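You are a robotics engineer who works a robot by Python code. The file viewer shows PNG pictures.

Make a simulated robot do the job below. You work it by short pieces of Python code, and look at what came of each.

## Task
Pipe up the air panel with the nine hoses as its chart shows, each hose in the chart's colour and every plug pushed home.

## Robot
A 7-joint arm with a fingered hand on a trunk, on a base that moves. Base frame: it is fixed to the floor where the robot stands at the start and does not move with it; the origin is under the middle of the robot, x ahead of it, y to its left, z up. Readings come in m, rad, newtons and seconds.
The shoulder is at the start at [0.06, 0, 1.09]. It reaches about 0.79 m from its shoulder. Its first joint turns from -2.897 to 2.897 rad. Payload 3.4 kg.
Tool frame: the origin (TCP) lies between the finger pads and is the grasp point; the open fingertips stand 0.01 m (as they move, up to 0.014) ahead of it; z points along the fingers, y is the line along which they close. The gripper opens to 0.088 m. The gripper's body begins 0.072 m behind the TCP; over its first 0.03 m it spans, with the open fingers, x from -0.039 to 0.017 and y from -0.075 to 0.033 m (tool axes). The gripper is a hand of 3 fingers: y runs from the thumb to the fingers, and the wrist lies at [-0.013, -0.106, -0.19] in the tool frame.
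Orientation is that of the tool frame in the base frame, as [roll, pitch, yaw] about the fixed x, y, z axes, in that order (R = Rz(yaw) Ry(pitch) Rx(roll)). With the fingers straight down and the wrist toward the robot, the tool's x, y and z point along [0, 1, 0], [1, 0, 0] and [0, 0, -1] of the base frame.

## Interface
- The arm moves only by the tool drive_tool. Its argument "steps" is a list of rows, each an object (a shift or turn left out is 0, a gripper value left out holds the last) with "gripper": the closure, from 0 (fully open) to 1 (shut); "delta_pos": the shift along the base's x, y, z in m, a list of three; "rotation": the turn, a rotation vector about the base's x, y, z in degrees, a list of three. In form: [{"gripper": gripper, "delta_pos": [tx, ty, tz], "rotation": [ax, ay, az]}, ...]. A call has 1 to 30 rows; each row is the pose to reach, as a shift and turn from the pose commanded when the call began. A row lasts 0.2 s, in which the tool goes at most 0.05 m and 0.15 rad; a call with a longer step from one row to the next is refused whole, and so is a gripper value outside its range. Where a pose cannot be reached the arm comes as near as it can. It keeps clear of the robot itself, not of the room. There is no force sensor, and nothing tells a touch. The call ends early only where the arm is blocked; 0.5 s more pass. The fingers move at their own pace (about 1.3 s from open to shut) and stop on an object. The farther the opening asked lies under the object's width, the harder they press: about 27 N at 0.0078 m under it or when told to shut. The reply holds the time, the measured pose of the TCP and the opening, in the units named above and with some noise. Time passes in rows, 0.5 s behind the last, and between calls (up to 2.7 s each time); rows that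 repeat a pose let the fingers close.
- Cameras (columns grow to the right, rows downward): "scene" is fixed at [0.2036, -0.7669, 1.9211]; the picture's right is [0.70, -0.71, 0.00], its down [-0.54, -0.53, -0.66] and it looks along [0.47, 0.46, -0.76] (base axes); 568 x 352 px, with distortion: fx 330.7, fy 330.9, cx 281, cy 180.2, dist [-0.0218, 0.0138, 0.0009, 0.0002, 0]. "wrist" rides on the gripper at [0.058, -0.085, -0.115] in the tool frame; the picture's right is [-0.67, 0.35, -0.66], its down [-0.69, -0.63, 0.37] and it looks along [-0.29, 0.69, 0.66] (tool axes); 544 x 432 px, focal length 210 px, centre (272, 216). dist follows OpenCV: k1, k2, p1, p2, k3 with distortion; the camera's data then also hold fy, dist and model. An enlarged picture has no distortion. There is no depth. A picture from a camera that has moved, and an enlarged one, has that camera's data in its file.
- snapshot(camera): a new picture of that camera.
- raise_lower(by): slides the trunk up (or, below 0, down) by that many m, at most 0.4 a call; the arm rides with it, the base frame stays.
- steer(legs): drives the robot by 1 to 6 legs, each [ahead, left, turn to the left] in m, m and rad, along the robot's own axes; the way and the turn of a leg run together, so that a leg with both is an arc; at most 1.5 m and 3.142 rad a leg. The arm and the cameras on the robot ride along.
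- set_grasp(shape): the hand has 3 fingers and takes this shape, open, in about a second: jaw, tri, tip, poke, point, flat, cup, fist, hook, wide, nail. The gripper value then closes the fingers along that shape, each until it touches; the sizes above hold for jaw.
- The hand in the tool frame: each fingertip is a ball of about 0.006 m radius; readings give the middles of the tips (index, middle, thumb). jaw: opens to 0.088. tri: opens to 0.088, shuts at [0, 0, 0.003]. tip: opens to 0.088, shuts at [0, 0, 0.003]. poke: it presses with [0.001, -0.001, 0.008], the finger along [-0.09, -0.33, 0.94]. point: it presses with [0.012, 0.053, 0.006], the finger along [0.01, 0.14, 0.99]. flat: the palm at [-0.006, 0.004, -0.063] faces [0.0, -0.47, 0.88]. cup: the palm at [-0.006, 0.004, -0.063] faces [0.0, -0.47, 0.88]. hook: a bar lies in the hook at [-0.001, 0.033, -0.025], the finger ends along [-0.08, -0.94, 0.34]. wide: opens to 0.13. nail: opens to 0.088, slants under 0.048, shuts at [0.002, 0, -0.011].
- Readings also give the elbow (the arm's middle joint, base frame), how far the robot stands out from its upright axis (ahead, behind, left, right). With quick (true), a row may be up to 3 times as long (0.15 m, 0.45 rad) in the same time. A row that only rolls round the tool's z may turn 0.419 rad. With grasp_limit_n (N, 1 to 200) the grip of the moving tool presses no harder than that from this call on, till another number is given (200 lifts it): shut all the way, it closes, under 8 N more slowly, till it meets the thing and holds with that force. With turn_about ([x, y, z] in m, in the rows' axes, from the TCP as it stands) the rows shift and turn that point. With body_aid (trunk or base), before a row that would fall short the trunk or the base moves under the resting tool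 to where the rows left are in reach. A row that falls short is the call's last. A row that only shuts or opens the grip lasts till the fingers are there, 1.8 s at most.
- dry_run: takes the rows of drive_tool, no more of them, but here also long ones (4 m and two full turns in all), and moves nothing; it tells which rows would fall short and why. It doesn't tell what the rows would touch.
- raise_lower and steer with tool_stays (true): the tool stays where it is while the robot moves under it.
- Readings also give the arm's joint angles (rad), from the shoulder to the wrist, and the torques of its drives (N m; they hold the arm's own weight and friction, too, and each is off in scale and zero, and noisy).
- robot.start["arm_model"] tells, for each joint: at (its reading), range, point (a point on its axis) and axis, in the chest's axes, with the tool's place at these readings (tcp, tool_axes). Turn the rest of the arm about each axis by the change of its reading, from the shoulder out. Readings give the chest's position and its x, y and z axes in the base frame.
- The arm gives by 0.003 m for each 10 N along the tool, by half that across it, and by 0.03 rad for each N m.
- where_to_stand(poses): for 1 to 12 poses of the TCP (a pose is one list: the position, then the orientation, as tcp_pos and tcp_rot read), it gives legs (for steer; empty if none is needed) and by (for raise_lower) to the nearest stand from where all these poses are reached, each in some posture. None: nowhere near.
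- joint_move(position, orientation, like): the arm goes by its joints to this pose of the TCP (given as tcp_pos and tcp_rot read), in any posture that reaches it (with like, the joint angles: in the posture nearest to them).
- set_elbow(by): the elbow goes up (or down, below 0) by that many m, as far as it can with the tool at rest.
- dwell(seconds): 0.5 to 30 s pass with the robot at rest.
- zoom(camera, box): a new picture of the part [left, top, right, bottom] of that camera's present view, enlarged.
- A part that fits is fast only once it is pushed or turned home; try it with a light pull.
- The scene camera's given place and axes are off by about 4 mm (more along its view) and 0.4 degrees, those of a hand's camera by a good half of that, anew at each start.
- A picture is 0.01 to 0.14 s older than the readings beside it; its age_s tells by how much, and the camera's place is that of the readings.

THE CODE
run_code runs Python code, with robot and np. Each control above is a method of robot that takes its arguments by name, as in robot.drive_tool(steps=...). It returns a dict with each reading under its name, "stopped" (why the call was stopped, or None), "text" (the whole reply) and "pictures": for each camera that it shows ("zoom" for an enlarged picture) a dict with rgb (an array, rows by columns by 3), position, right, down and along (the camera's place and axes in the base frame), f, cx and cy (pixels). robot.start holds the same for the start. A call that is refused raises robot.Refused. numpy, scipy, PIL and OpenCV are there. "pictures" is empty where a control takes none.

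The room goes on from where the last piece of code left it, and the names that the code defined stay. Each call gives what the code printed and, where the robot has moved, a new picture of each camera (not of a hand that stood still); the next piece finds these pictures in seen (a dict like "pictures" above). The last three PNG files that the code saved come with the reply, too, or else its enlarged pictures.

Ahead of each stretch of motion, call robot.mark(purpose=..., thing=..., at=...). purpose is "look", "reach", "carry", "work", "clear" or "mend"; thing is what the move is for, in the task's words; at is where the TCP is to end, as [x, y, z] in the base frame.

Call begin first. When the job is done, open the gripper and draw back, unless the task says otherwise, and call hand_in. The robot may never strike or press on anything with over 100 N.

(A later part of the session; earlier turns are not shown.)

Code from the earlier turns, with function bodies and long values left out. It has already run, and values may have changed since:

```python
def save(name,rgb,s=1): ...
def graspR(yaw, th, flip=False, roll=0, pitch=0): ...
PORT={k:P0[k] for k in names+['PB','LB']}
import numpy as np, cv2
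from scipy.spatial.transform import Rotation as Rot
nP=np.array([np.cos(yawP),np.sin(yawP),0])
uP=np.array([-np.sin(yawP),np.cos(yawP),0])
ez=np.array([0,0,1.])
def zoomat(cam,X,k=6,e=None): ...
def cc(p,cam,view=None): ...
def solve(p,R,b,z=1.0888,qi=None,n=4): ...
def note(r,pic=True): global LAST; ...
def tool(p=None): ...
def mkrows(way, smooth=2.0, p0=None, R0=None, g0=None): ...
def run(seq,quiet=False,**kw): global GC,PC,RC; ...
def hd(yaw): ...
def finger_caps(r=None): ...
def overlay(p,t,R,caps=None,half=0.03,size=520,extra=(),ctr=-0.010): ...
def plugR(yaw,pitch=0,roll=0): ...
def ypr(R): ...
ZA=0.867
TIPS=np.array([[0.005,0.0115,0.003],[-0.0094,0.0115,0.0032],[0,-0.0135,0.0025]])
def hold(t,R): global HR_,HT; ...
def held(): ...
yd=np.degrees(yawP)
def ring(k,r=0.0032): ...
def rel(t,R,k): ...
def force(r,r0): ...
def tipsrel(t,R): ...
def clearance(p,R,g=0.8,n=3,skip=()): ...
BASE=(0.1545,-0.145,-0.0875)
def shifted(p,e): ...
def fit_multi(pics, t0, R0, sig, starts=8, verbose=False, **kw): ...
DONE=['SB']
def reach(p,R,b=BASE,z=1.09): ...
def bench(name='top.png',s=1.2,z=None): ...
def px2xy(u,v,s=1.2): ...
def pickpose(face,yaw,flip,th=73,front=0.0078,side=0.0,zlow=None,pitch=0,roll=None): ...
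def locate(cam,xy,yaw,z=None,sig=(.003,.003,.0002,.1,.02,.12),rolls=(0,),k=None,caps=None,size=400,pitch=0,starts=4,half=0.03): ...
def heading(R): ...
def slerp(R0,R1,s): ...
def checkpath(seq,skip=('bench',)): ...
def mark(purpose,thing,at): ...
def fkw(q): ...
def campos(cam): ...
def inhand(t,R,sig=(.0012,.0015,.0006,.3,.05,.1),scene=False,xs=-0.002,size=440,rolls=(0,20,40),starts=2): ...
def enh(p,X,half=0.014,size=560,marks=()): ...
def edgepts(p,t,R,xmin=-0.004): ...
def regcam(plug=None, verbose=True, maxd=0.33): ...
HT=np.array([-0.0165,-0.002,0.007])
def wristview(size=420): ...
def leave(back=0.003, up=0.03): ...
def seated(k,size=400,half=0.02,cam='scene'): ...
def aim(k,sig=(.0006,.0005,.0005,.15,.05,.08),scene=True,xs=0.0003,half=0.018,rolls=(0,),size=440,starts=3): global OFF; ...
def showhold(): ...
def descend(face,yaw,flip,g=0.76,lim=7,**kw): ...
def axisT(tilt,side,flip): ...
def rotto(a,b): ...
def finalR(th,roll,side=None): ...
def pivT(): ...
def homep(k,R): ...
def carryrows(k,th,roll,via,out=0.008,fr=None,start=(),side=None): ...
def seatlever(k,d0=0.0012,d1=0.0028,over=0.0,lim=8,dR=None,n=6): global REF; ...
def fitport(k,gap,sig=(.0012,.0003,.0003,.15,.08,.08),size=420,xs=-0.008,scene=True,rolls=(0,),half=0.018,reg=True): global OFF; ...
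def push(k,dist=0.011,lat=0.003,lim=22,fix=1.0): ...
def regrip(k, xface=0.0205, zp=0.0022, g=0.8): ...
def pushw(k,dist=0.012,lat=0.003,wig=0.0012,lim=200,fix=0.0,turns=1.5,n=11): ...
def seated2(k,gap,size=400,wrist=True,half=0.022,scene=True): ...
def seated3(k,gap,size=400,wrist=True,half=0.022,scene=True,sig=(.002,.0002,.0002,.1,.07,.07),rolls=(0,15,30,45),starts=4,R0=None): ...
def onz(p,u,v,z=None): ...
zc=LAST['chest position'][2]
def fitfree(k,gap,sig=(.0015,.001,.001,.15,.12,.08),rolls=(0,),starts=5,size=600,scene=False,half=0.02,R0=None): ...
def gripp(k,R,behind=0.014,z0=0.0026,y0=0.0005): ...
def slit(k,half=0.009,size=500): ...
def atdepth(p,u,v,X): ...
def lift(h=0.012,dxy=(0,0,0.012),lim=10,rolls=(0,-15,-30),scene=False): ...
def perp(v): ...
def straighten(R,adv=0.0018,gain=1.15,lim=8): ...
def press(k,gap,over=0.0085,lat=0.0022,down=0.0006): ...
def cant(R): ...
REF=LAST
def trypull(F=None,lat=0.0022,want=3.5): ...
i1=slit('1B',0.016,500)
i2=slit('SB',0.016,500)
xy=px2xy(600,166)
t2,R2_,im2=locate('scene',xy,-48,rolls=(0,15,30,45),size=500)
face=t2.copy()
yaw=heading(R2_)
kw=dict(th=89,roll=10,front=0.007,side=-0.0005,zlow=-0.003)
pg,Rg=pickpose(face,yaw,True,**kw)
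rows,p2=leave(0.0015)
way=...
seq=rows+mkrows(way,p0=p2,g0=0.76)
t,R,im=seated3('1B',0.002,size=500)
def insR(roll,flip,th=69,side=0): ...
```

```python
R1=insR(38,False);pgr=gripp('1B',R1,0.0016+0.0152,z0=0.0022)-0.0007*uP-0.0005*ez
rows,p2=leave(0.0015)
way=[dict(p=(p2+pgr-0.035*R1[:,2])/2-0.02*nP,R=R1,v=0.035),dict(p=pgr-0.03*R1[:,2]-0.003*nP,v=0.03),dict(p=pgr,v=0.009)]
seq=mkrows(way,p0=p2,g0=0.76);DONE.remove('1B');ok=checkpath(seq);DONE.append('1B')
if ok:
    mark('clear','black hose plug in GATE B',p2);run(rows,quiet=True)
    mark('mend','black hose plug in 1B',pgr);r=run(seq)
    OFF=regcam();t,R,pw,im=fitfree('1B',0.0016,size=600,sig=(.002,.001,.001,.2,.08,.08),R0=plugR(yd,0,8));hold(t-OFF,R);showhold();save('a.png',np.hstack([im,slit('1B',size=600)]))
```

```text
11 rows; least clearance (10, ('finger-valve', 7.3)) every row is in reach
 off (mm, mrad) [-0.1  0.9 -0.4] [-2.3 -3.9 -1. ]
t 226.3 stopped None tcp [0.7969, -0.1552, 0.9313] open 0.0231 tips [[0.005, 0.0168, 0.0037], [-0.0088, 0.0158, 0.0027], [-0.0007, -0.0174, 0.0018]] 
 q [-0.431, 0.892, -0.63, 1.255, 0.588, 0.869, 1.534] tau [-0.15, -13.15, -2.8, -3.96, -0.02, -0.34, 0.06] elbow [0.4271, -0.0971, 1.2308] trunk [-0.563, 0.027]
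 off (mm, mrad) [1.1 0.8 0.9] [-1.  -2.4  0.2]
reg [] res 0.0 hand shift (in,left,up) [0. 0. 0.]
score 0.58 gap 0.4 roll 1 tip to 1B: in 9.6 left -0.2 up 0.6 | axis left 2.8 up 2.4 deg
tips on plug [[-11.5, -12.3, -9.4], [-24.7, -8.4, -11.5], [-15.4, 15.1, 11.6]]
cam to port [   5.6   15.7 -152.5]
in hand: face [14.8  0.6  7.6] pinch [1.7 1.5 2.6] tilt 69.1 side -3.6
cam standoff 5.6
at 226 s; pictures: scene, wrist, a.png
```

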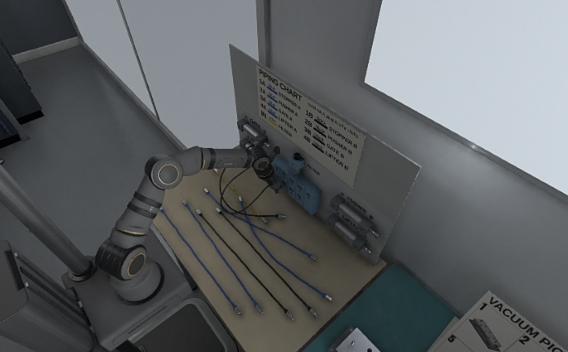

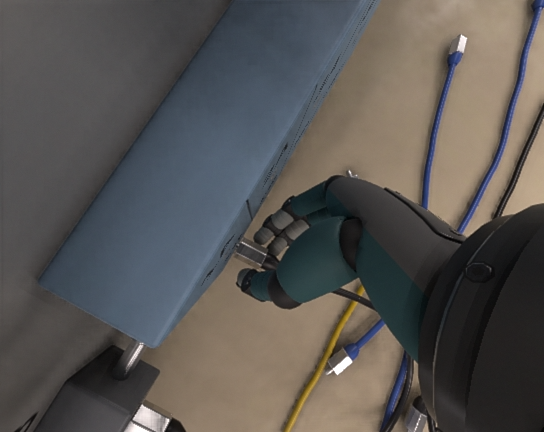

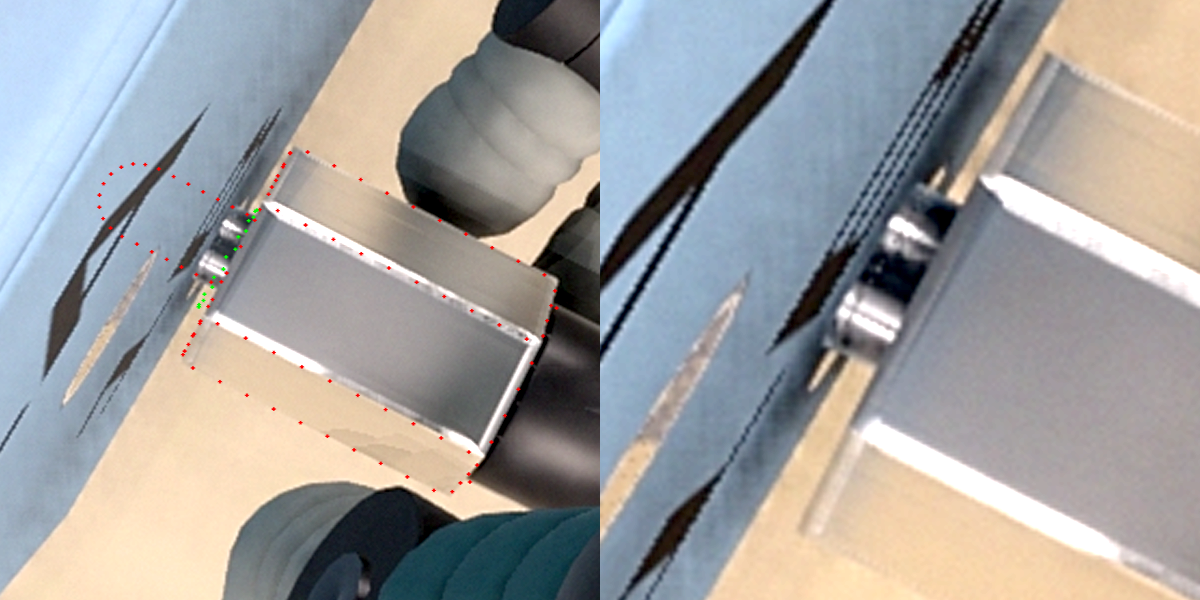

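```python
REF=LAST
R1=Rot.from_rotvec(nP*np.radians(-6)).as_matrix()@RC;pv=np.array([0,0.0005,0.002]);p1=PC+RC@pv-R1@pv+0.0012*nP+0.0003*ez
r=run([(p1,R1,0.8),(p1,R1,1.0)],grasp_limit_n=200);print(force(r,REF))
mark('work','black hose plug into 1B',PC+0.002*nP)
r=press('1B',0.0019,over=0.009,down=0.0)
t,R,pw,im=fitfree('1B',0.0003,size=500,R0=plugR(yd,0,1));save('a.png',np.hstack([im,slit('1B')]))
```

```text
t 228.0 stopped None tcp [0.7972, -0.1541, 0.9317] open 0.0076 tips [[0.0051, 0.0113, 0.0027], [-0.0085, 0.0115, 0.0028], [-0.0003, -0.0092, 0.0019]] 
 q [-0.504, 0.92, -0.695, 1.237, 0.511, 0.871, 1.609] tau [-0.31, -13.85, -3.16, -4.78, 0.07, -0.6, 0.0] elbow [0.4253, -0.0803, 1.2236] trunk [-0.563, 0.027]
 off (mm, mrad) [-0.5 -0.1  0.8] [-2.9 -3.2 -2.1]
[0.7 0.3 1.4]
t 229.7 stopped None tcp [0.8019, -0.156, 0.9332] open 0.0067 tips [[0.0051, 0.0113, 0.0027], [-0.0105, 0.0104, 0.0028], [-0.0025, -0.0082, 0.0024]] 
 q [-0.482, 0.951, -0.691, 1.175, 0.511, 0.909, 1.623] tau [-0.09, -17.11, -4.01, -10.55, 1.1, -4.16, 0.34] elbow [0.4307, -0.0825, 1.2177] trunk [-0.563, 0.027]
 off (mm, mrad) [-6.6  0.2 -0.9] [-2.1  6.9 -2.2]
force [18.4  2.   2.8]
score 0.55 gap -0.7 roll 4 tip to 1B: in 10.7 left -0.2 up -0.3 | axis left 1.5 up -1.1 deg
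tips on plug [[-7.6, -9.1, -4.9], [-21.9, -5.0, -9.4], [-14.4, 8.9, 3.2]]
cam to port [  -0.3   -1.1 -152.9]
cam standoff -0.3
at 230 s; pictures: scene, wrist, a.png
```

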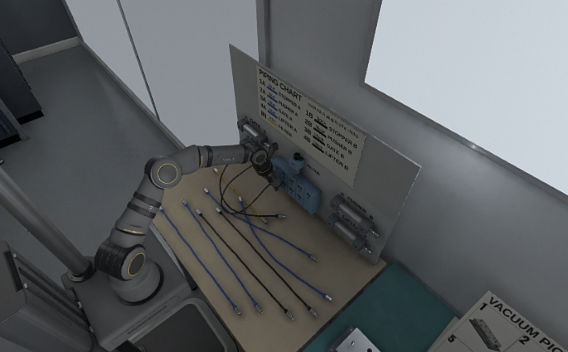

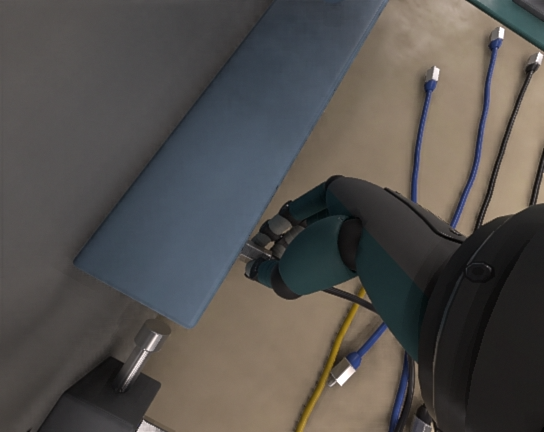

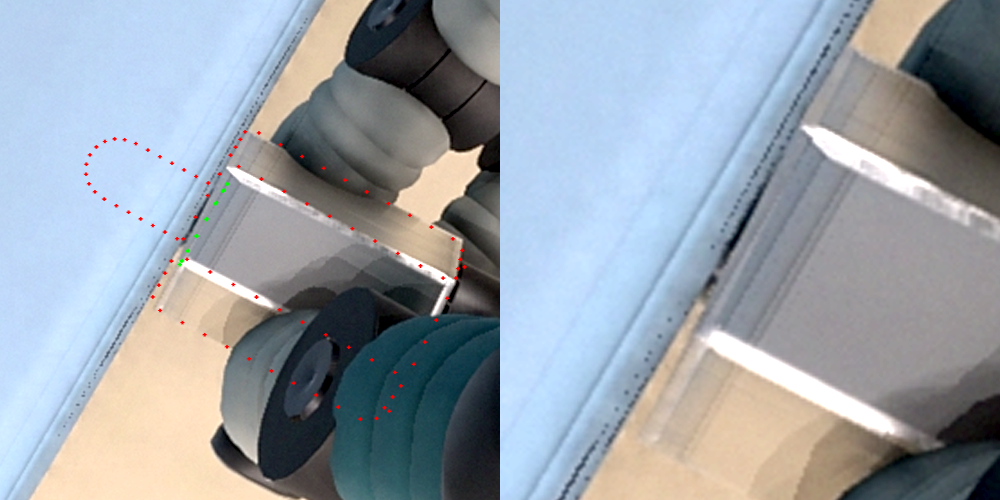

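```python
p0=PC.copy()
r=run([(p0+f*(0.003*uP+0.0008*nP),RC,1.0) for f in (0.5,1,1)]);print(force(r,REF));i1=slit('1B')
save('a.png',i1)
```

```text
t 230.4 stopped None tcp [0.8028, -0.1537, 0.933] open 0.0069 tips [[0.0037, 0.0118, 0.0029], [-0.0123, 0.0105, 0.0031], [-0.002, -0.008, 0.001]] 
 q [-0.483, 0.956, -0.693, 1.166, 0.51, 0.915, 1.632] tau [-2.55, -17.73, -3.17, -11.51, 1.47, -4.27, 0.29] elbow [0.4337, -0.0806, 1.2173] trunk [-0.563, 0.027]
 off (mm, mrad) [-7.4 -3.1  0.1] [-3.4  9.  -5.9]
[18.7  5.2  3.7]
cam standoff -0.9
at 230 s; pictures: scene, wrist, a.png
```

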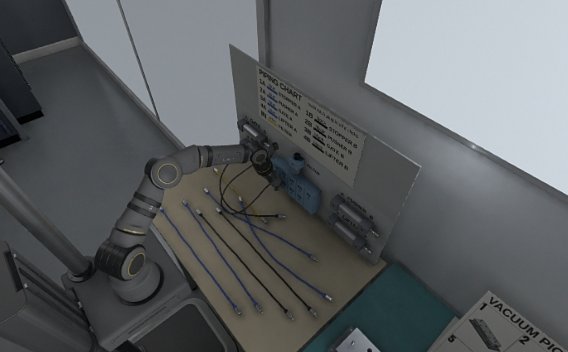

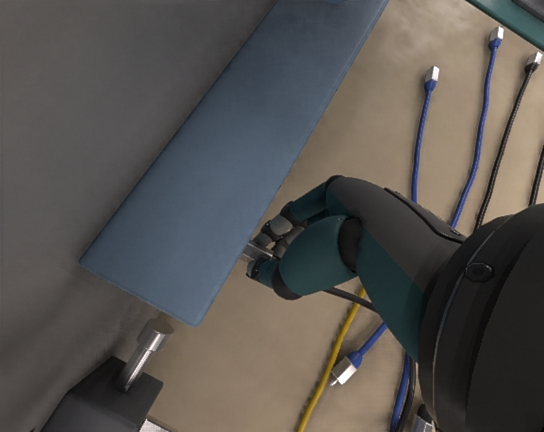

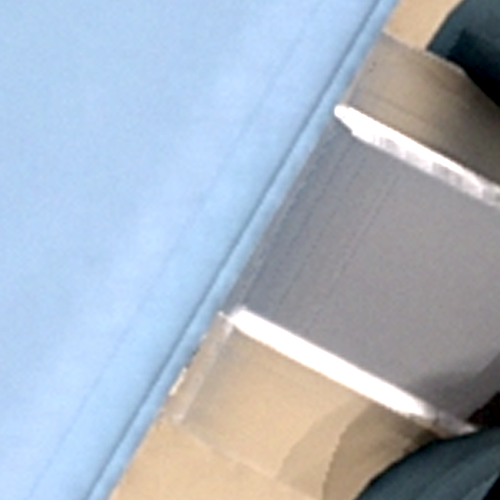

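```python
r=trypull(lat=0.003);save('a.png',slit('1B',size=600))
```

```text
off (mm, mrad) [ 1.3 -1.   0.3] [-2.3 -4.8 -3.8]
pull [-0.3  2.4  0.8]
cam standoff 2.6
at 231 s; pictures: scene, wrist, a.png
```

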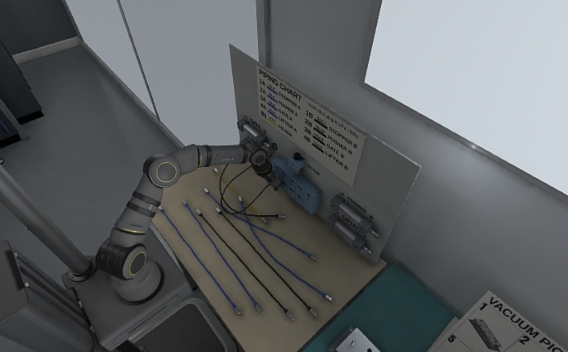

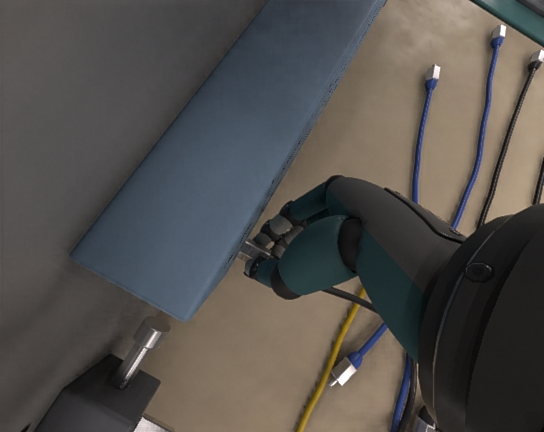

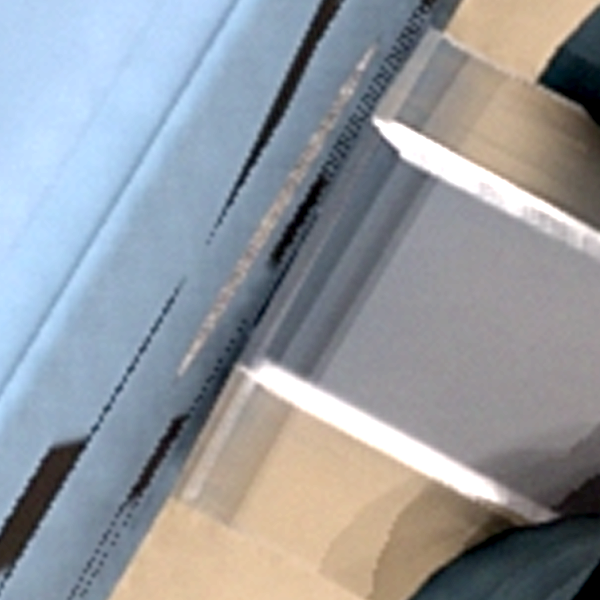

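```python
r=run([(PC-0.0018*nP-0.001*uP,RC,1.0)],quiet=True);print(force(r,REF));i1=slit('1B',size=400)
kw=dict(th=89,roll=10,front=0.0068,side=-0.0005,zlow=-0.003)
pg,Rg=pickpose(face,yaw,True,**kw)
rows,p2=leave(0.0015)
way=[dict(p=p2+np.array([-0.04,-0.015,0.015]),R=slerp(RC,Rg,0.12),v=0.03),dict(p=np.array([0.70,-0.22,0.97]),R=slerp(RC,Rg,0.65)),dict(p=pg+np.array([-0.005,0,0.06]),R=Rg),dict(p=pg+0.035*ez,v=0.02)]
seq=mkrows(way,p0=p2,g0=0.76);ok=checkpath(seq)
if ok:
    mark('clear','black hose plug in 1B',p2);run(rows,quiet=True)
    mark('reach','black hose, plug for 3B',pg);r=run(seq)
    t,R,im=locate('wrist',face-0.01*hd(yaw),yaw,rolls=(0,15,30,45),caps=finger_caps());save('a.png',np.hstack([i1,im]))
```

```text
off (mm, mrad) [ 1.4 -0.7  2.3] [-2.9 -6.7 -2.9]
[-4.1  1.1  0.5]
cam standoff 4.6
23 rows; least clearance (0, ('finger-valve', 26.5)) every row is in reach
 off (mm, mrad) [ 0.9  1.1 -0.5] [-1.3 -4.4 -1.2]
t 238.7 stopped None tcp [0.7285, -0.2539, 0.9047] open 0.0192 tips [[0.0045, 0.0178, 0.0027], [-0.0094, 0.0154, 0.0027], [-0.0006, -0.0173, 0.0039]] 
 q [0.674, 0.848, 0.428, 1.47, 0.728, 0.735, -1.815] tau [-0.2, -12.0, 2.07, -4.27, 0.32, 0.24, 0.06] elbow [0.381, -0.2905, 1.2372] trunk [-0.563, 0.027]
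 off (mm, mrad) [-1.2  1.2 -0.3] [ 2.7 -2.3  0.2]
wrist face [ 0.7384 -0.2668  0.8676] ypr [-45.8   0.5   2.5] score 0.68
at 239 s; pictures: scene, wrist, a.png
```

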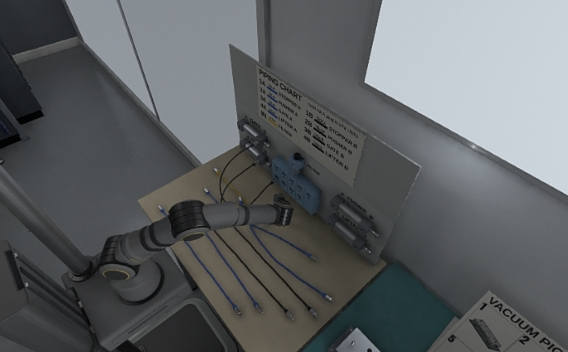

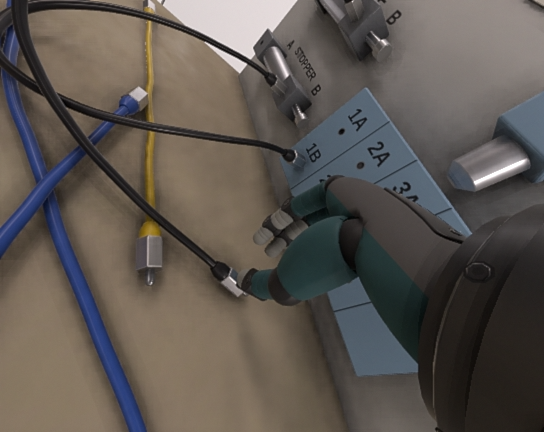

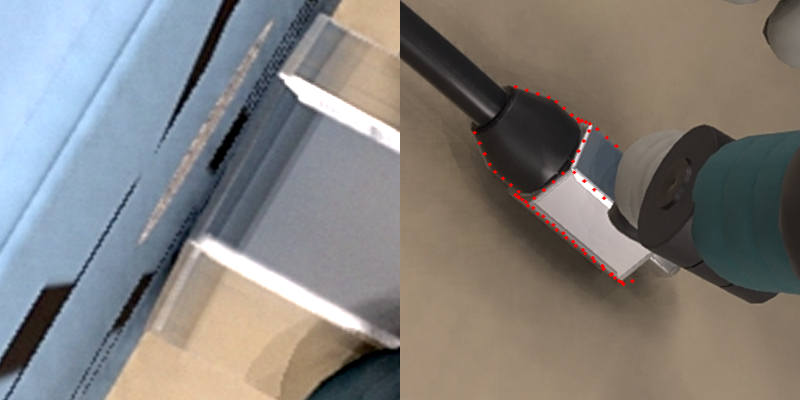

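```python
face=(face+t)/2;face[2]=ZA;yaw=-45.5
kw=dict(th=89,roll=8,front=0.0078,side=-0.0005,zlow=-0.003)
r=descend(face,yaw,True,lim=10,**kw)
t,R,im=inhand(face,plugR(yaw),rolls=(0,-15,-30,15),scene=True);tipsrel(t,R);save('a.png',im)
```

```text
t 241.1 stopped None tcp [0.7262, -0.2546, 0.8721] open 0.0105 tips [[0.0055, 0.01, 0.0038], [-0.0084, 0.0106, 0.0025], [-0.0004, -0.0108, 0.002]] 
 q [0.648, 0.918, 0.41, 1.449, 0.705, 0.688, -1.833] tau [-0.07, -10.14, 2.38, -2.9, 0.25, -0.08, -0.04] elbow [0.3909, -0.2926, 1.2267] trunk [-0.563, 0.027]
 off (mm, mrad) [-0.8 -0.6  2.6] [-1.  -3.   5.2]
score 0.29 [ 0.7384 -0.2656  0.8677] [-51.1   3.  -53.8]
in hand: face [-16.5   0.1   4.2] pinch [-2.6  1.7  3.4] tilt 86.7 side -6.3
tips on plug [[-22.9, 7.5, 0.2], [-9.3, 9.3, 2.5], [-14.9, -12.7, -0.4]]
at 241 s; pictures: scene, wrist, a.png
```

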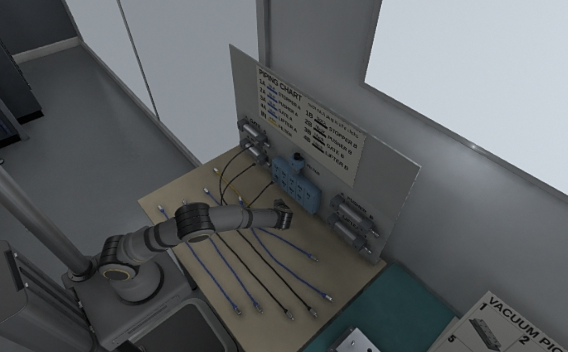

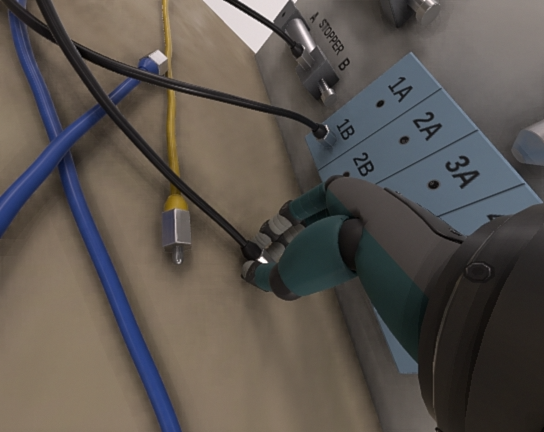

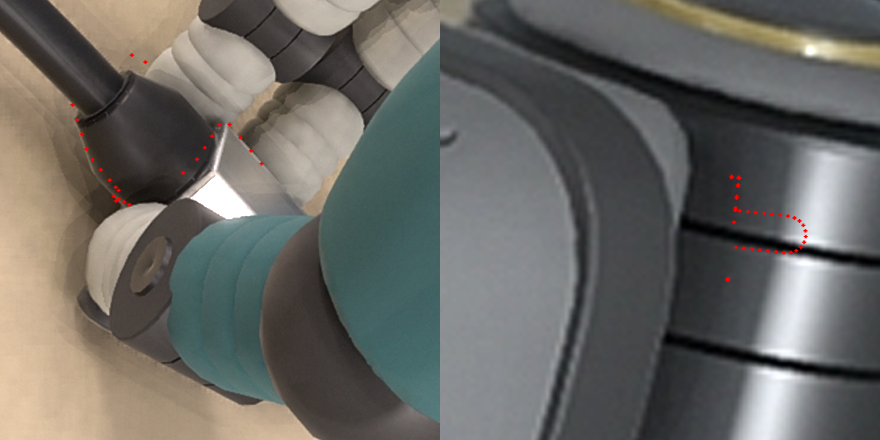

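```python
def thumbcaps():
    tp,Rt=tool();T=np.array(LAST['fingertips'])[2];out=[]
    for s,rad in((0,0.0058),(0.005,0.0065),(0.01,0.008),(0.016,0.009),(0.024,0.0095),(0.033,0.011),(0.042,0.012),(0.052,0.014),(0.062,0.016),(0.075,0.02)):
        out.append((tp+Rt@(T+np.array([0.05,-0.35,-0.93])*s),rad))
    return out
def inhandF(t,R,sig=(.0012,.0015,.0008,.3,.05,.1),size=500,rolls=(0,20,40),starts=3):
    pw=cc(zoomat('wrist',t-0.02*R[:,0],6),'wrist');caps=thumbcaps()
    t,R,sc=fit_multi([pw],t,R,sig,starts=starts,caps=caps,xmin=[-1],N=220,rolls=np.radians(rolls),piv=-0.02);print('score %.2f'%sc,t,ypr(R));hold(t,R);showhold()
    return t,R,overlay(pw,t,R,caps,size=size,half=0.018,ctr=-0.02)
t,R,im=inhandF(face,plugR(yaw),size=700);tipsrel(t,R);save('a.png',im)
```

```text
score 0.62 [ 0.741  -0.2657  0.8663] [-46.1   4.1  -5.1]
in hand: face [-18.4   1.8   5.9] pinch [-4.5  2.1  4.6] tilt 84.9 side -1.5
tips on plug [[-24.2, 7.6, 1.0], [-10.5, 8.1, 3.7], [-17.9, -13.2, 0.4]]
at 241 s; pictures: a.png
```

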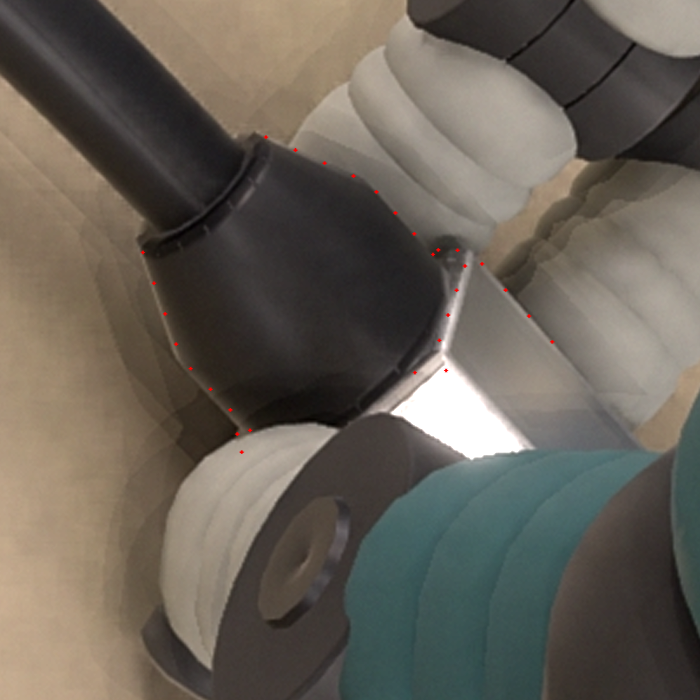

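```python
mark('carry','black hose, plug for 3B',PORT['3B']-0.03*nP)
p1=PC+0.012*ez;seq=mkrows([dict(p=p1,v=0.004),dict(p=p1+0.008*ez,v=0.01)],1.2)
r=run(seq,grasp_limit_n=10)
HT=HT+np.array([0.001,-0.0018,-0.0022])
t,R=held();t,R,im=inhandF(t,R,size=700,sig=(.0012,.0008,.0008,.3,.08,.1));tipsrel(t,R);save('a.png',im)
```

```text
t 242.6 stopped None tcp [0.7278, -0.2539, 0.8905] open 0.0103 tips [[0.0055, 0.01, 0.0038], [-0.0084, 0.0106, 0.0025], [-0.0004, -0.0108, 0.002]] 
 q [0.646, 0.873, 0.41, 1.459, 0.7, 0.71, -1.798] tau [0.25, -12.97, 2.51, -4.0, 0.42, 0.22, 0.04] elbow [0.3868, -0.2877, 1.2331] trunk [-0.563, 0.027]
 off (mm, mrad) [-0.5  1.1  1.7] [ 1.2 -2.6  4.1]
score 0.67 [ 0.7396 -0.2646  0.8866] [-46.4   4.4  -6.4]
in hand: face [-17.7   0.3   4.4] pinch [-3.7  0.7  3.2] tilt 84.7 side -1.8
tips on plug [[-23.4, 9.1, -0.2], [-9.7, 9.8, 2.5], [-17.1, -11.6, -0.8]]
at 243 s; pictures: scene, wrist, a.png
```

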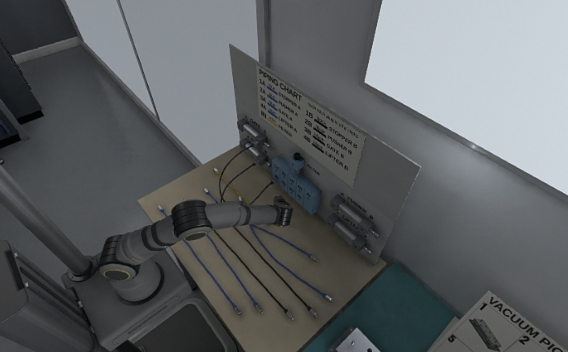

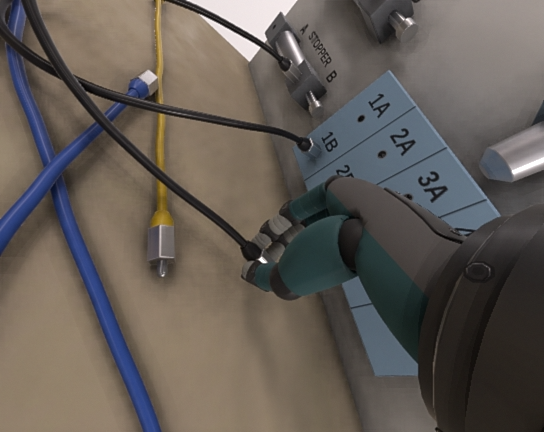

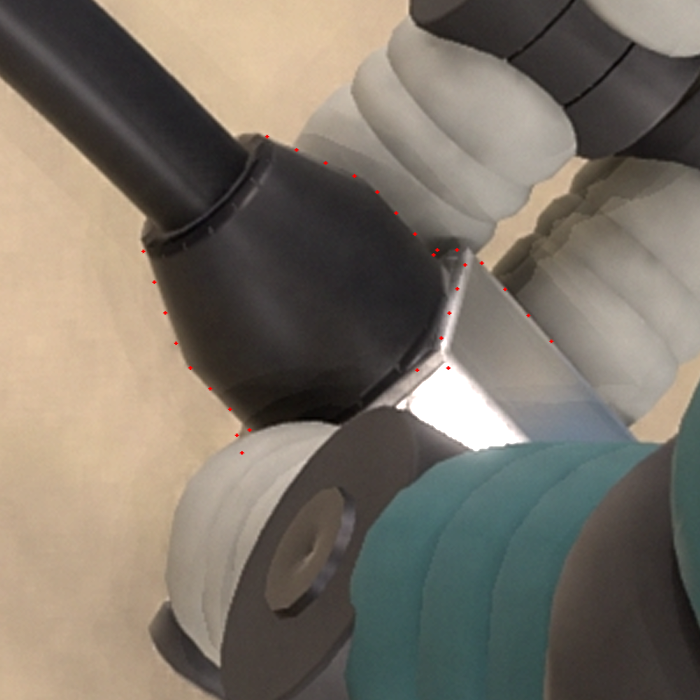

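```python
seq=carryrows('3B',69,-30,[np.array([0.728,-0.25,0.915])],fr=[0.5])
ok=checkpath(seq)
def aimF(k,sig=(.0008,.0007,.0007,.15,.06,.06),size=480,starts=4,half=0.02):
    global OFF
    t,R=held();OFF=e=regcam(plug=(t,R));t=t+e
    pw=shifted(cc(zoomat('wrist',t-0.02*R[:,0],6),'wrist'),e);ps=cc(zoomat('scene',(t+PORT[k])/2,6),'scene');caps=[(o+e,r_) for o,r_ in thumbcaps()]
    t,R,sc=fit_multi([pw,ps],t,R,sig,starts=starts,caps=caps,xmin=[-1,-0.003],N=240,piv=-0.016);print('score %.2f roll %.0f'%(sc,ypr(R)[2]))
    hold(t-e,R);showhold();rel(t,R,k);tipsrel(t-e,R);ex=[(ring(k,0.0034),(0,255,0))]
    return t,R,np.hstack([overlay(pw,t,R,caps,ctr=-0.02,half=0.018,size=size),enh(ps,t+0.004*R[:,0],half=half,size=size,marks=ex+[(edgepts(ps,t,R,-0.008),(255,0,0))])])
if ok:
    r=run(seq,grasp_limit_n=12);t,R,im=aimF('3B');save('a.png',im)
```

```text
at home [('finger-valve', 4.7), ('palm-valve', 8.8), ('thumb-valve', 13.1)] reach 0.536
13 rows; least clearance (12, ('finger-valve', 21.4)) every row is in reach
t 245.6 stopped None tcp [0.7719, -0.2426, 0.9271] open 0.0093 tips [[0.0055, 0.01, 0.0038], [-0.0101, 0.0097, 0.0034], [-0.0017, -0.0107, 0.0024]] 
 q [0.204, 0.85, 0.197, 1.161, 0.04, 0.888, -1.915] tau [0.22, -13.13, 1.04, -5.11, 0.11, -0.24, -0.05] elbow [0.4263, -0.209, 1.2335] trunk [-0.563, 0.027]
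 off (mm, mrad) [0.5 0.6 0.9] [-2.4  5.   2.9]
reg [('4A', 0.95), ('4B', 0.95)] res 0.0 hand shift (in,left,up) [-0.2 -0.1 -0.3]
score 0.53 roll -45
in hand: face [-18.2   0.2   5.2] pinch [-4.3  0.7  3.7] tilt 83.8 side -2.0
tip to 3B: in -7.1 left 0.6 up 0.4 | axis left 7.3 up 12.6 deg
tips on plug [[-24.0, 7.1, -5.5], [-8.6, 8.4, -3.8], [-16.3, -9.4, 6.7]]
at 246 s; pictures: scene, wrist, a.png
```

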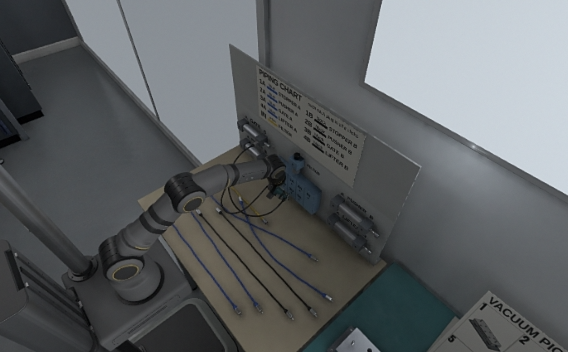

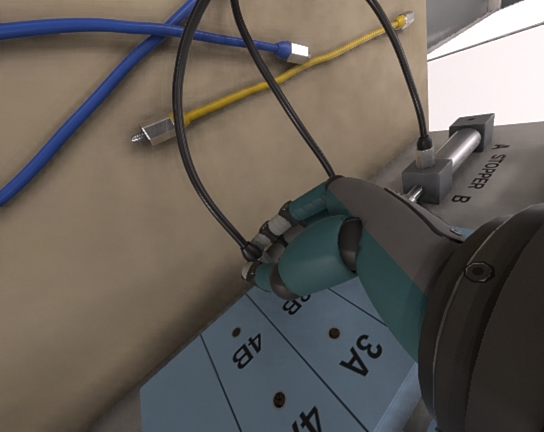

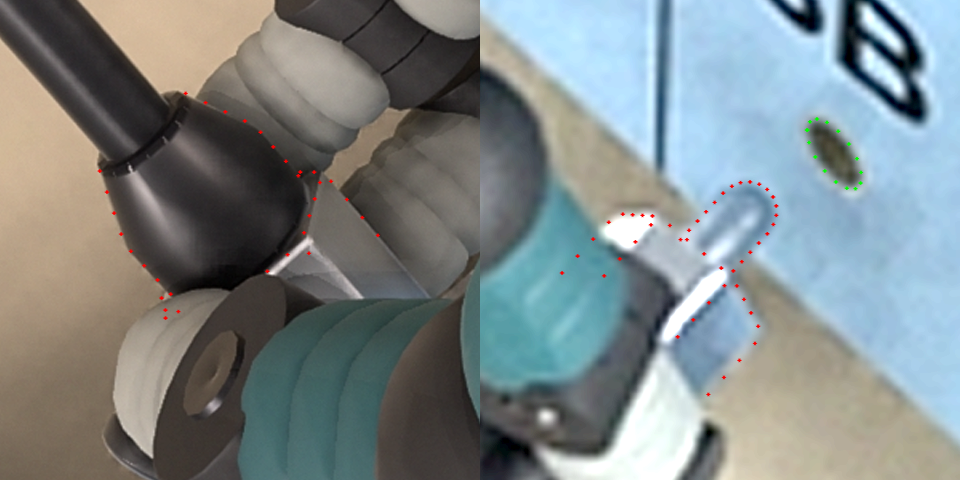

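```python
mark('work','black hose plug into 3B',homep('3B',RC))
r=seatlever('3B',d0=0.0006,d1=0.0013,over=5);print(force(r,REF))
def fitF(k,gap,sig=(.0012,.0004,.0004,.15,.08,.08),size=480,half=0.018,starts=4):
    global OFF
    t,R=held();R=plugR(yd,0,ypr(R)[2]);t0=PORT[k]-R[:,0]*gap;OFF=e=regcam(plug=(t0,R))
    pw=shifted(cc(zoomat('wrist',t0-0.02*nP,6),'wrist'),e);ps=cc(zoomat('scene',t0,6),'scene');caps=[(o+e,r_) for o,r_ in thumbcaps()]
    t,R,sc=fit_multi([pw,ps],t0,R,sig,starts=starts,caps=caps,xmin=[-1,-0.004],N=240,mask=lambda P:P[:,0]<max(gap-0.002,0.0001),piv=min(gap+0.001,0.0075))
    print('score %.2f gap %.1f roll %.0f'%(sc,(PORT[k]-t)@nP*1e3,ypr(R)[2]),end=' ');rel(t,R,k);hold(t-e,R);showhold();tipsrel(t-e,R);ex=[(ring(k,0.0034),(0,255,0))]
    return t,R,np.hstack([overlay(pw,t,R,caps,size=size,half=0.018,ctr=-0.02),enh(ps,PORT[k]-0.008*nP,half=half,size=size,marks=ex+[(edgepts(ps,t,R,-0.008),(255,0,0))])])
t,R,im=fitF('3B',0.007);save('a.png',im)
```

```text
t 247.4 stopped None tcp [0.7814, -0.2376, 0.9369] open 0.0104 tips [[0.0055, 0.01, 0.0038], [-0.009, 0.011, 0.003], [-0.0002, -0.011, 0.0025]] 
 q [0.187, 0.878, 0.195, 1.086, 0.033, 0.934, -1.899] tau [-0.25, -15.69, 1.36, -6.33, 0.14, -0.83, -0.14] elbow [0.4292, -0.2036, 1.2282] trunk [-0.563, 0.027]
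 off (mm, mrad) [-0.2  1.9 -0.6] [-0.4  5.1  3. ]
[1.8 0.4 3.4]
reg [('4A', 0.98), ('4B', 0.98)] res 0.0 hand shift (in,left,up) [-0.5 -1.1  0.6]
score 0.29 gap 7.5 roll -56 tip to 3B: in 2.5 left 0.2 up 0.2 | axis left -3.1 up -0.3 deg
in hand: face [-16.1   0.4  11.5] pinch [-3.3  1.5  6.2] tilt 67.3 side -4.6
tips on plug [[-23.7, 6.1, -4.9], [-10.7, 11.1, -0.5], [-17.2, -9.9, 8.3]]
at 248 s; pictures: scene, wrist, a.png
```

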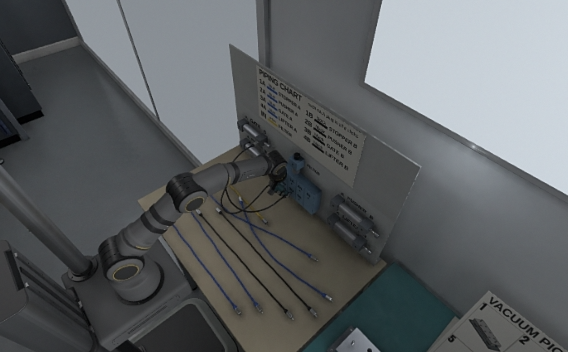

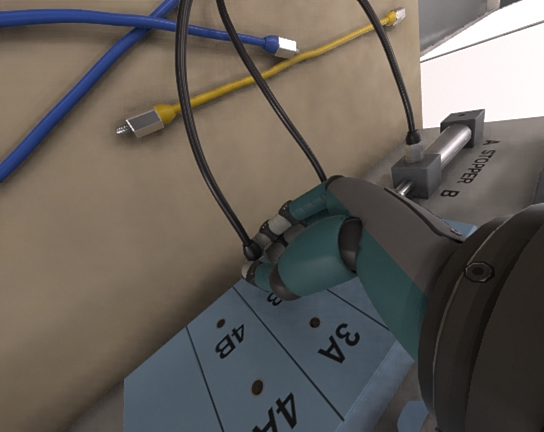

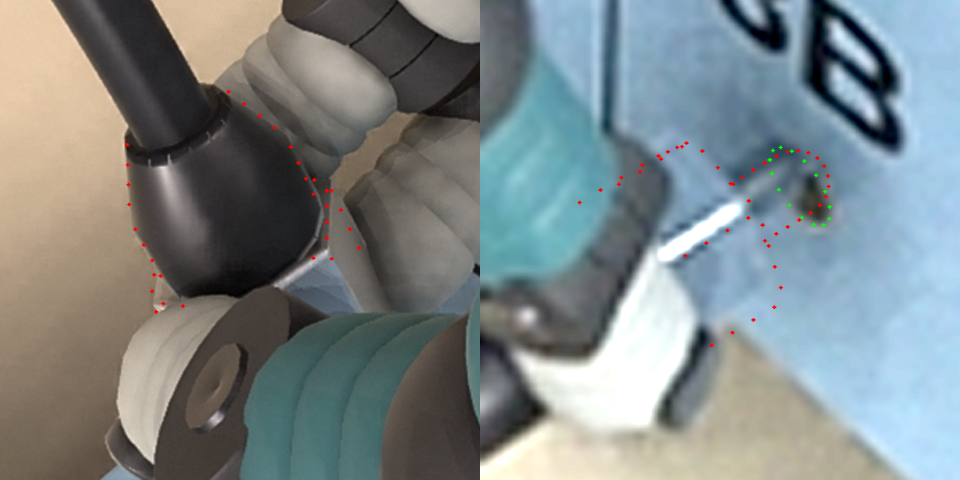

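```python
t,R,im=fitF('3B',0.008,sig=(.0015,.0012,.0012,.2,.1,.1),starts=8)
ps=cc(zoomat('scene',PORT['3B'],6),'scene')
save('a.png',np.hstack([im,enh(ps,PORT['3B']-0.005*nP,0.012,480)]))
```

```text
reg [('4A', 0.98), ('4B', 0.98)] res 0.0 hand shift (in,left,up) [-0.4 -1.1  0.6]
score 0.36 gap 7.9 roll -53 tip to 3B: in 2.1 left 1.3 up 1.8 | axis left -1.1 up 1.2 deg
in hand: face [-16.3   0.3  10. ] pinch [-3.2  1.2  5.1] tilt 69.7 side -3.7
tips on plug [[-23.1, 6.3, -5.7], [-9.9, 10.7, -1.6], [-16.9, -10.0, 7.4]]
at 248 s; pictures: a.png
```

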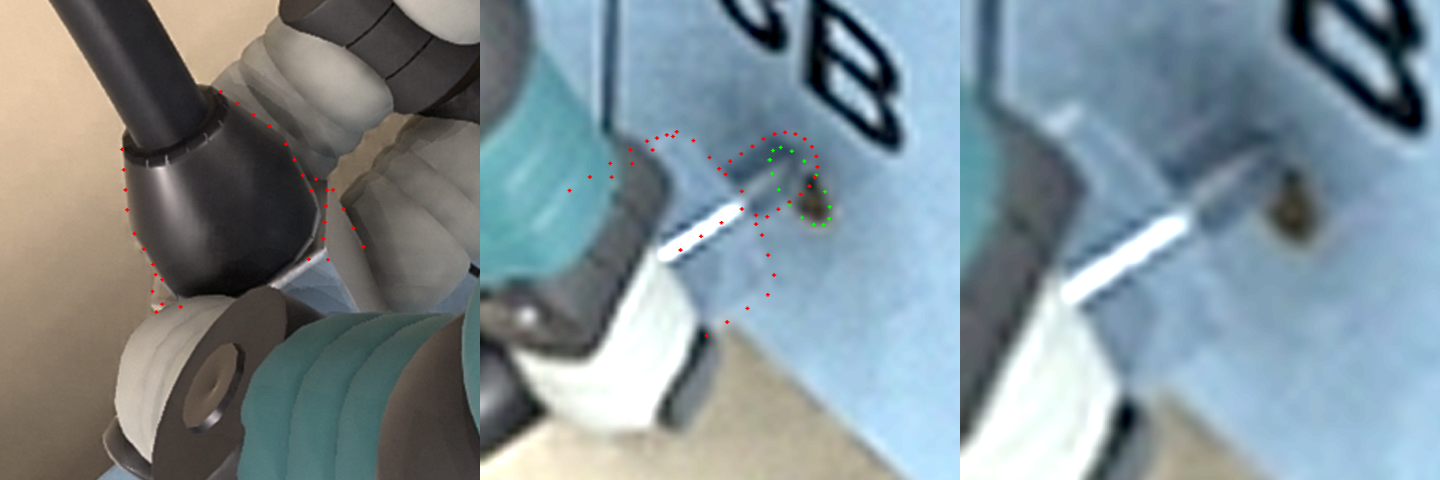

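```python
p0=PC.copy();c=-0.0016*uP-0.0028*ez
r=run([(p0+c*0.6,RC,1.0),(p0+c+0.001*nP,RC,1.0),(p0+c+0.0024*nP,RC,1.0)],grasp_limit_n=12);print(force(r,REF))
t,R,im=fitF('3B',0.0065,sig=(.0015,.0007,.0007,.2,.1,.1),starts=6)
ps=cc(zoomat('scene',PORT['3B'],6),'scene')
save('a.png',np.hstack([im,enh(ps,PORT['3B']-0.005*nP,0.012,480)]))
```

```text
t 248.5 stopped None tcp [0.7828, -0.2392, 0.9344] open 0.0092 tips [[0.0055, 0.01, 0.0038], [-0.0098, 0.0111, 0.0025], [-0.001, -0.0097, 0.0019]] 
 q [0.187, 0.892, 0.195, 1.066, 0.031, 0.937, -1.901] tau [0.04, -15.06, 0.91, -7.09, 0.0, -1.27, -0.13] elbow [0.4327, -0.206, 1.2276] trunk [-0.563, 0.027]
 off (mm, mrad) [-1.1  2.4  0.2] [-0.6  6.2  3.7]
[ 4.2 -0.4  2.2]
reg [('4A', 0.97), ('4B', 0.97)] res 0.0 hand shift (in,left,up) [ 0.1 -0.8  0.3]
score 0.37 gap 5.3 roll -56 tip to 3B: in 4.7 left 0.4 up 0.6 | axis left -1.4 up 3.4 deg
in hand: face [-17.1  -0.1   9.6] pinch [-3.9  1.1  5.1] tilt 71.5 side -5.1
tips on plug [[-24.1, 6.1, -5.5], [-10.1, 11.1, -1.4], [-16.8, -8.6, 7.4]]
at 249 s; pictures: scene, wrist, a.png
```

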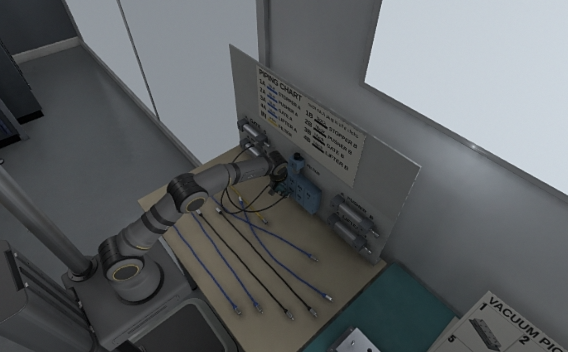

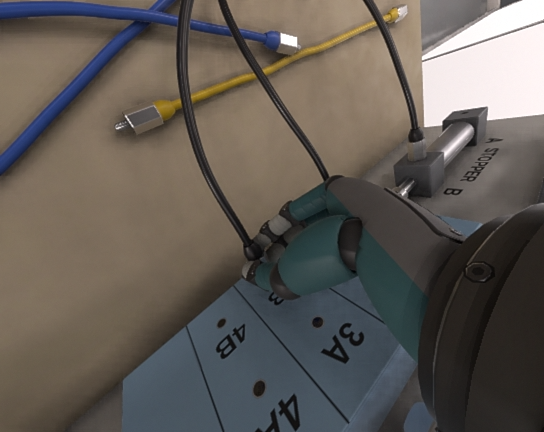

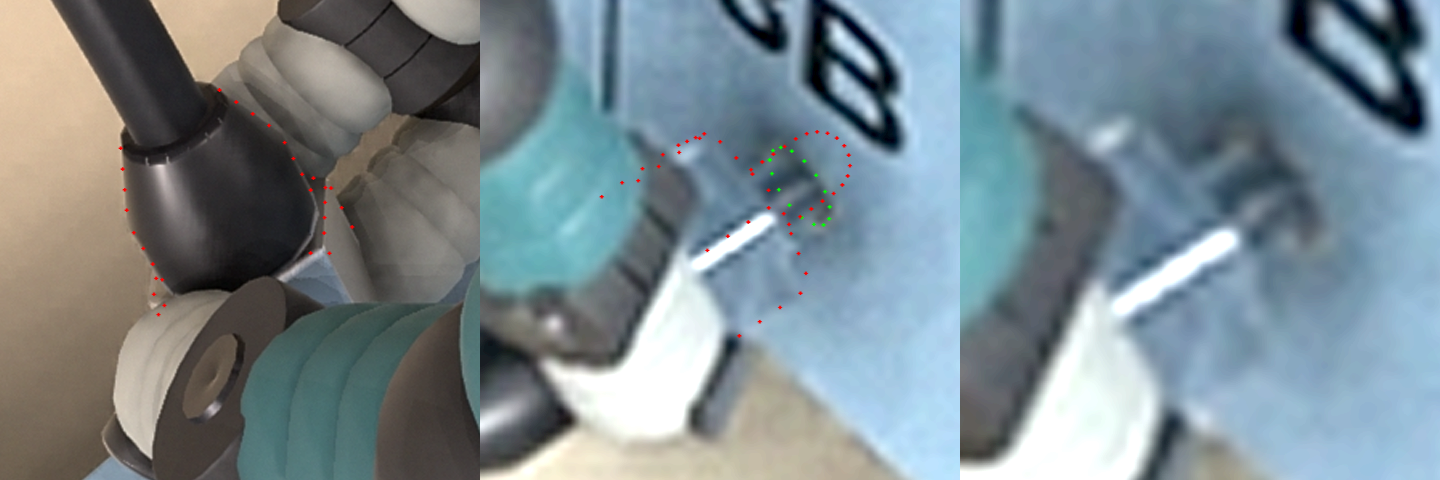

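```python
y=perp(-RC[:,1]);p0=PC+0.0004*ez
seq=[(p0,RC,1.0)]+[(p0+d*nP+y*d*0.42,RC,1.0) for d in (0.002,0.004,0.006,0.006)]
r=run(seq,grasp_limit_n=22);print(force(r,REF))
t,R,im=fitF('3B',0.003,sig=(.0015,.0005,.0005,.2,.08,.08),starts=6)
ps=cc(zoomat('scene',PORT['3B'],6),'scene')
save('a.png',np.hstack([im,enh(ps,PORT['3B']-0.005*nP,0.012,480)]))
```

```text
t 249.8 stopped None tcp [0.7866, -0.2398, 0.9351] open 0.0083 tips [[0.002, 0.0099, 0.0031], [-0.0078, 0.0097, 0.003], [-0.0003, -0.0099, 0.002]] 
 q [0.183, 0.92, 0.194, 1.014, 0.03, 0.969, -1.901] tau [1.47, -17.39, 0.35, -9.69, -0.41, -2.97, -0.38] elbow [0.4363, -0.2047, 1.2217] trunk [-0.563, 0.027]
 off (mm, mrad) [-2.1  3.  -0.2] [-0.2  9.9  4.9]
[11.5 -3.   3.9]
reg [('4A', 0.97), ('4B', 0.98)] res 0.1 hand shift (in,left,up) [-0.7  0.1  0.6]
score 0.42 gap 3.2 roll -61 tip to 3B: in 6.8 left 0.2 up -0.6 | axis left 1.7 up -3.9 deg
in hand: face [-14.8   0.7  10. ] pinch [-1.9  0.4  4.5] tilt 66.8 side 1.2
tips on plug [[-17.9, 8.2, -5.0], [-9.0, 9.8, -1.4], [-16.7, -8.0, 6.6]]
at 250 s; pictures: scene, wrist, a.png
```

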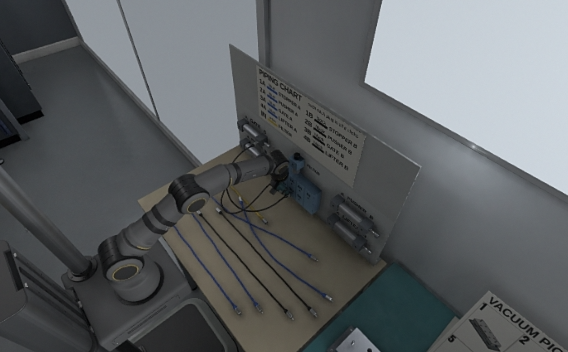

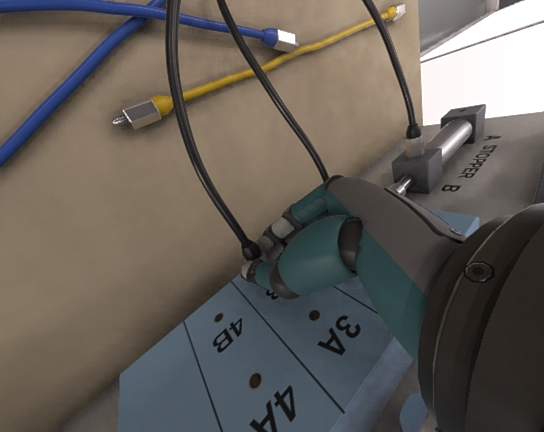

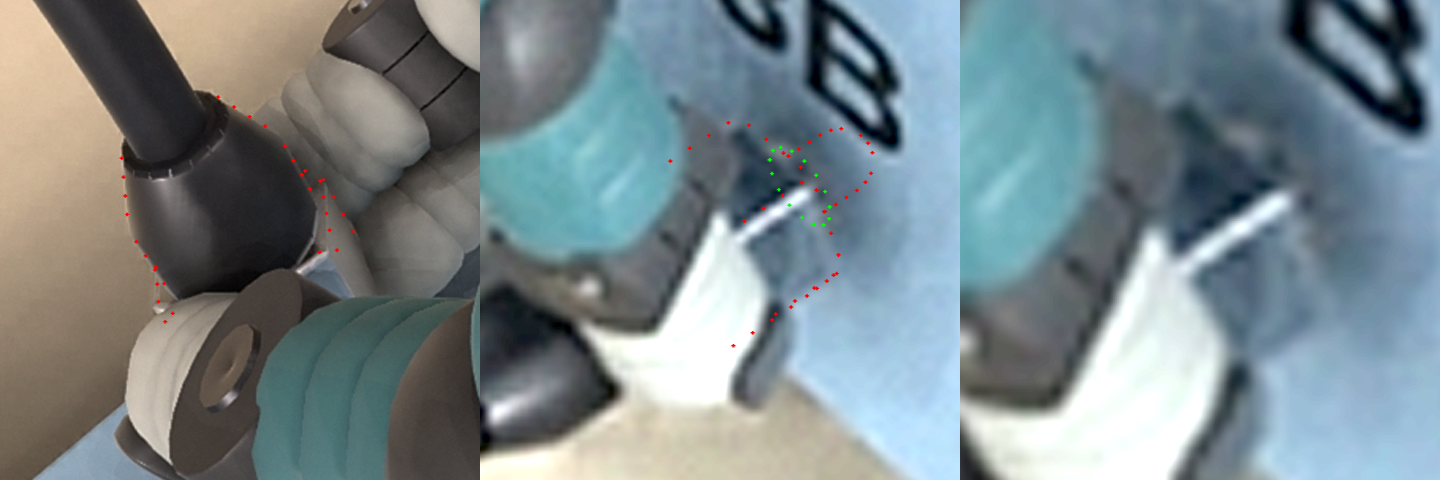

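```python
p0=PC.copy()
seq=[(p0+d*nP+(-0.0008*ez)*min(1,d/0.003)-0.12*d*uP,RC,1.0) for d in (0.002,0.004,0.006,0.007,0.007)]
r=run(seq,grasp_limit_n=200);print(force(r,REF))
t,R,im=fitF('3B',0.0005,sig=(.0015,.0004,.0004,.2,.06,.06),starts=6)
ps=cc(zoomat('scene',PORT['3B'],6),'scene')
save('a.png',np.hstack([im,enh(ps,PORT['3B']-0.005*nP,0.012,480)]))
```

```text
t 251.4 stopped None tcp [0.7926, -0.2417, 0.9342] open 0.0075 tips [[0.0065, 0.0105, 0.003], [-0.0073, 0.0111, 0.0027], [0.002, -0.0103, 0.0022]] 
 q [0.176, 0.956, 0.192, 0.951, 0.028, 0.995, -1.899] tau [1.53, -16.32, 0.0, -9.15, -0.47, -3.05, -0.44] elbow [0.4409, -0.2027, 1.2116] trunk [-0.563, 0.027]
 off (mm, mrad) [-4.2  3.4  1.1] [1.4 8.  4.6]
[12.5 -3.3  1.7]
reg [('4A', 0.96), ('4B', 0.97)] res 0.0 hand shift (in,left,up) [0.5 0.6 0.5]
score 0.39 gap -0.0 roll -60 tip to 3B: in 10.0 left 0.5 up -0.2 | axis left 4.2 up -1.9 deg
in hand: face [-12.    1.1   9.3] pinch [1.2 0.5 4.4] tilt 69.7 side 2.3
tips on plug [[-19.1, 8.6, -5.5], [-6.2, 11.2, -1.2], [-16.0, -8.4, 6.9]]
at 251 s; pictures: scene, wrist, a.png
```

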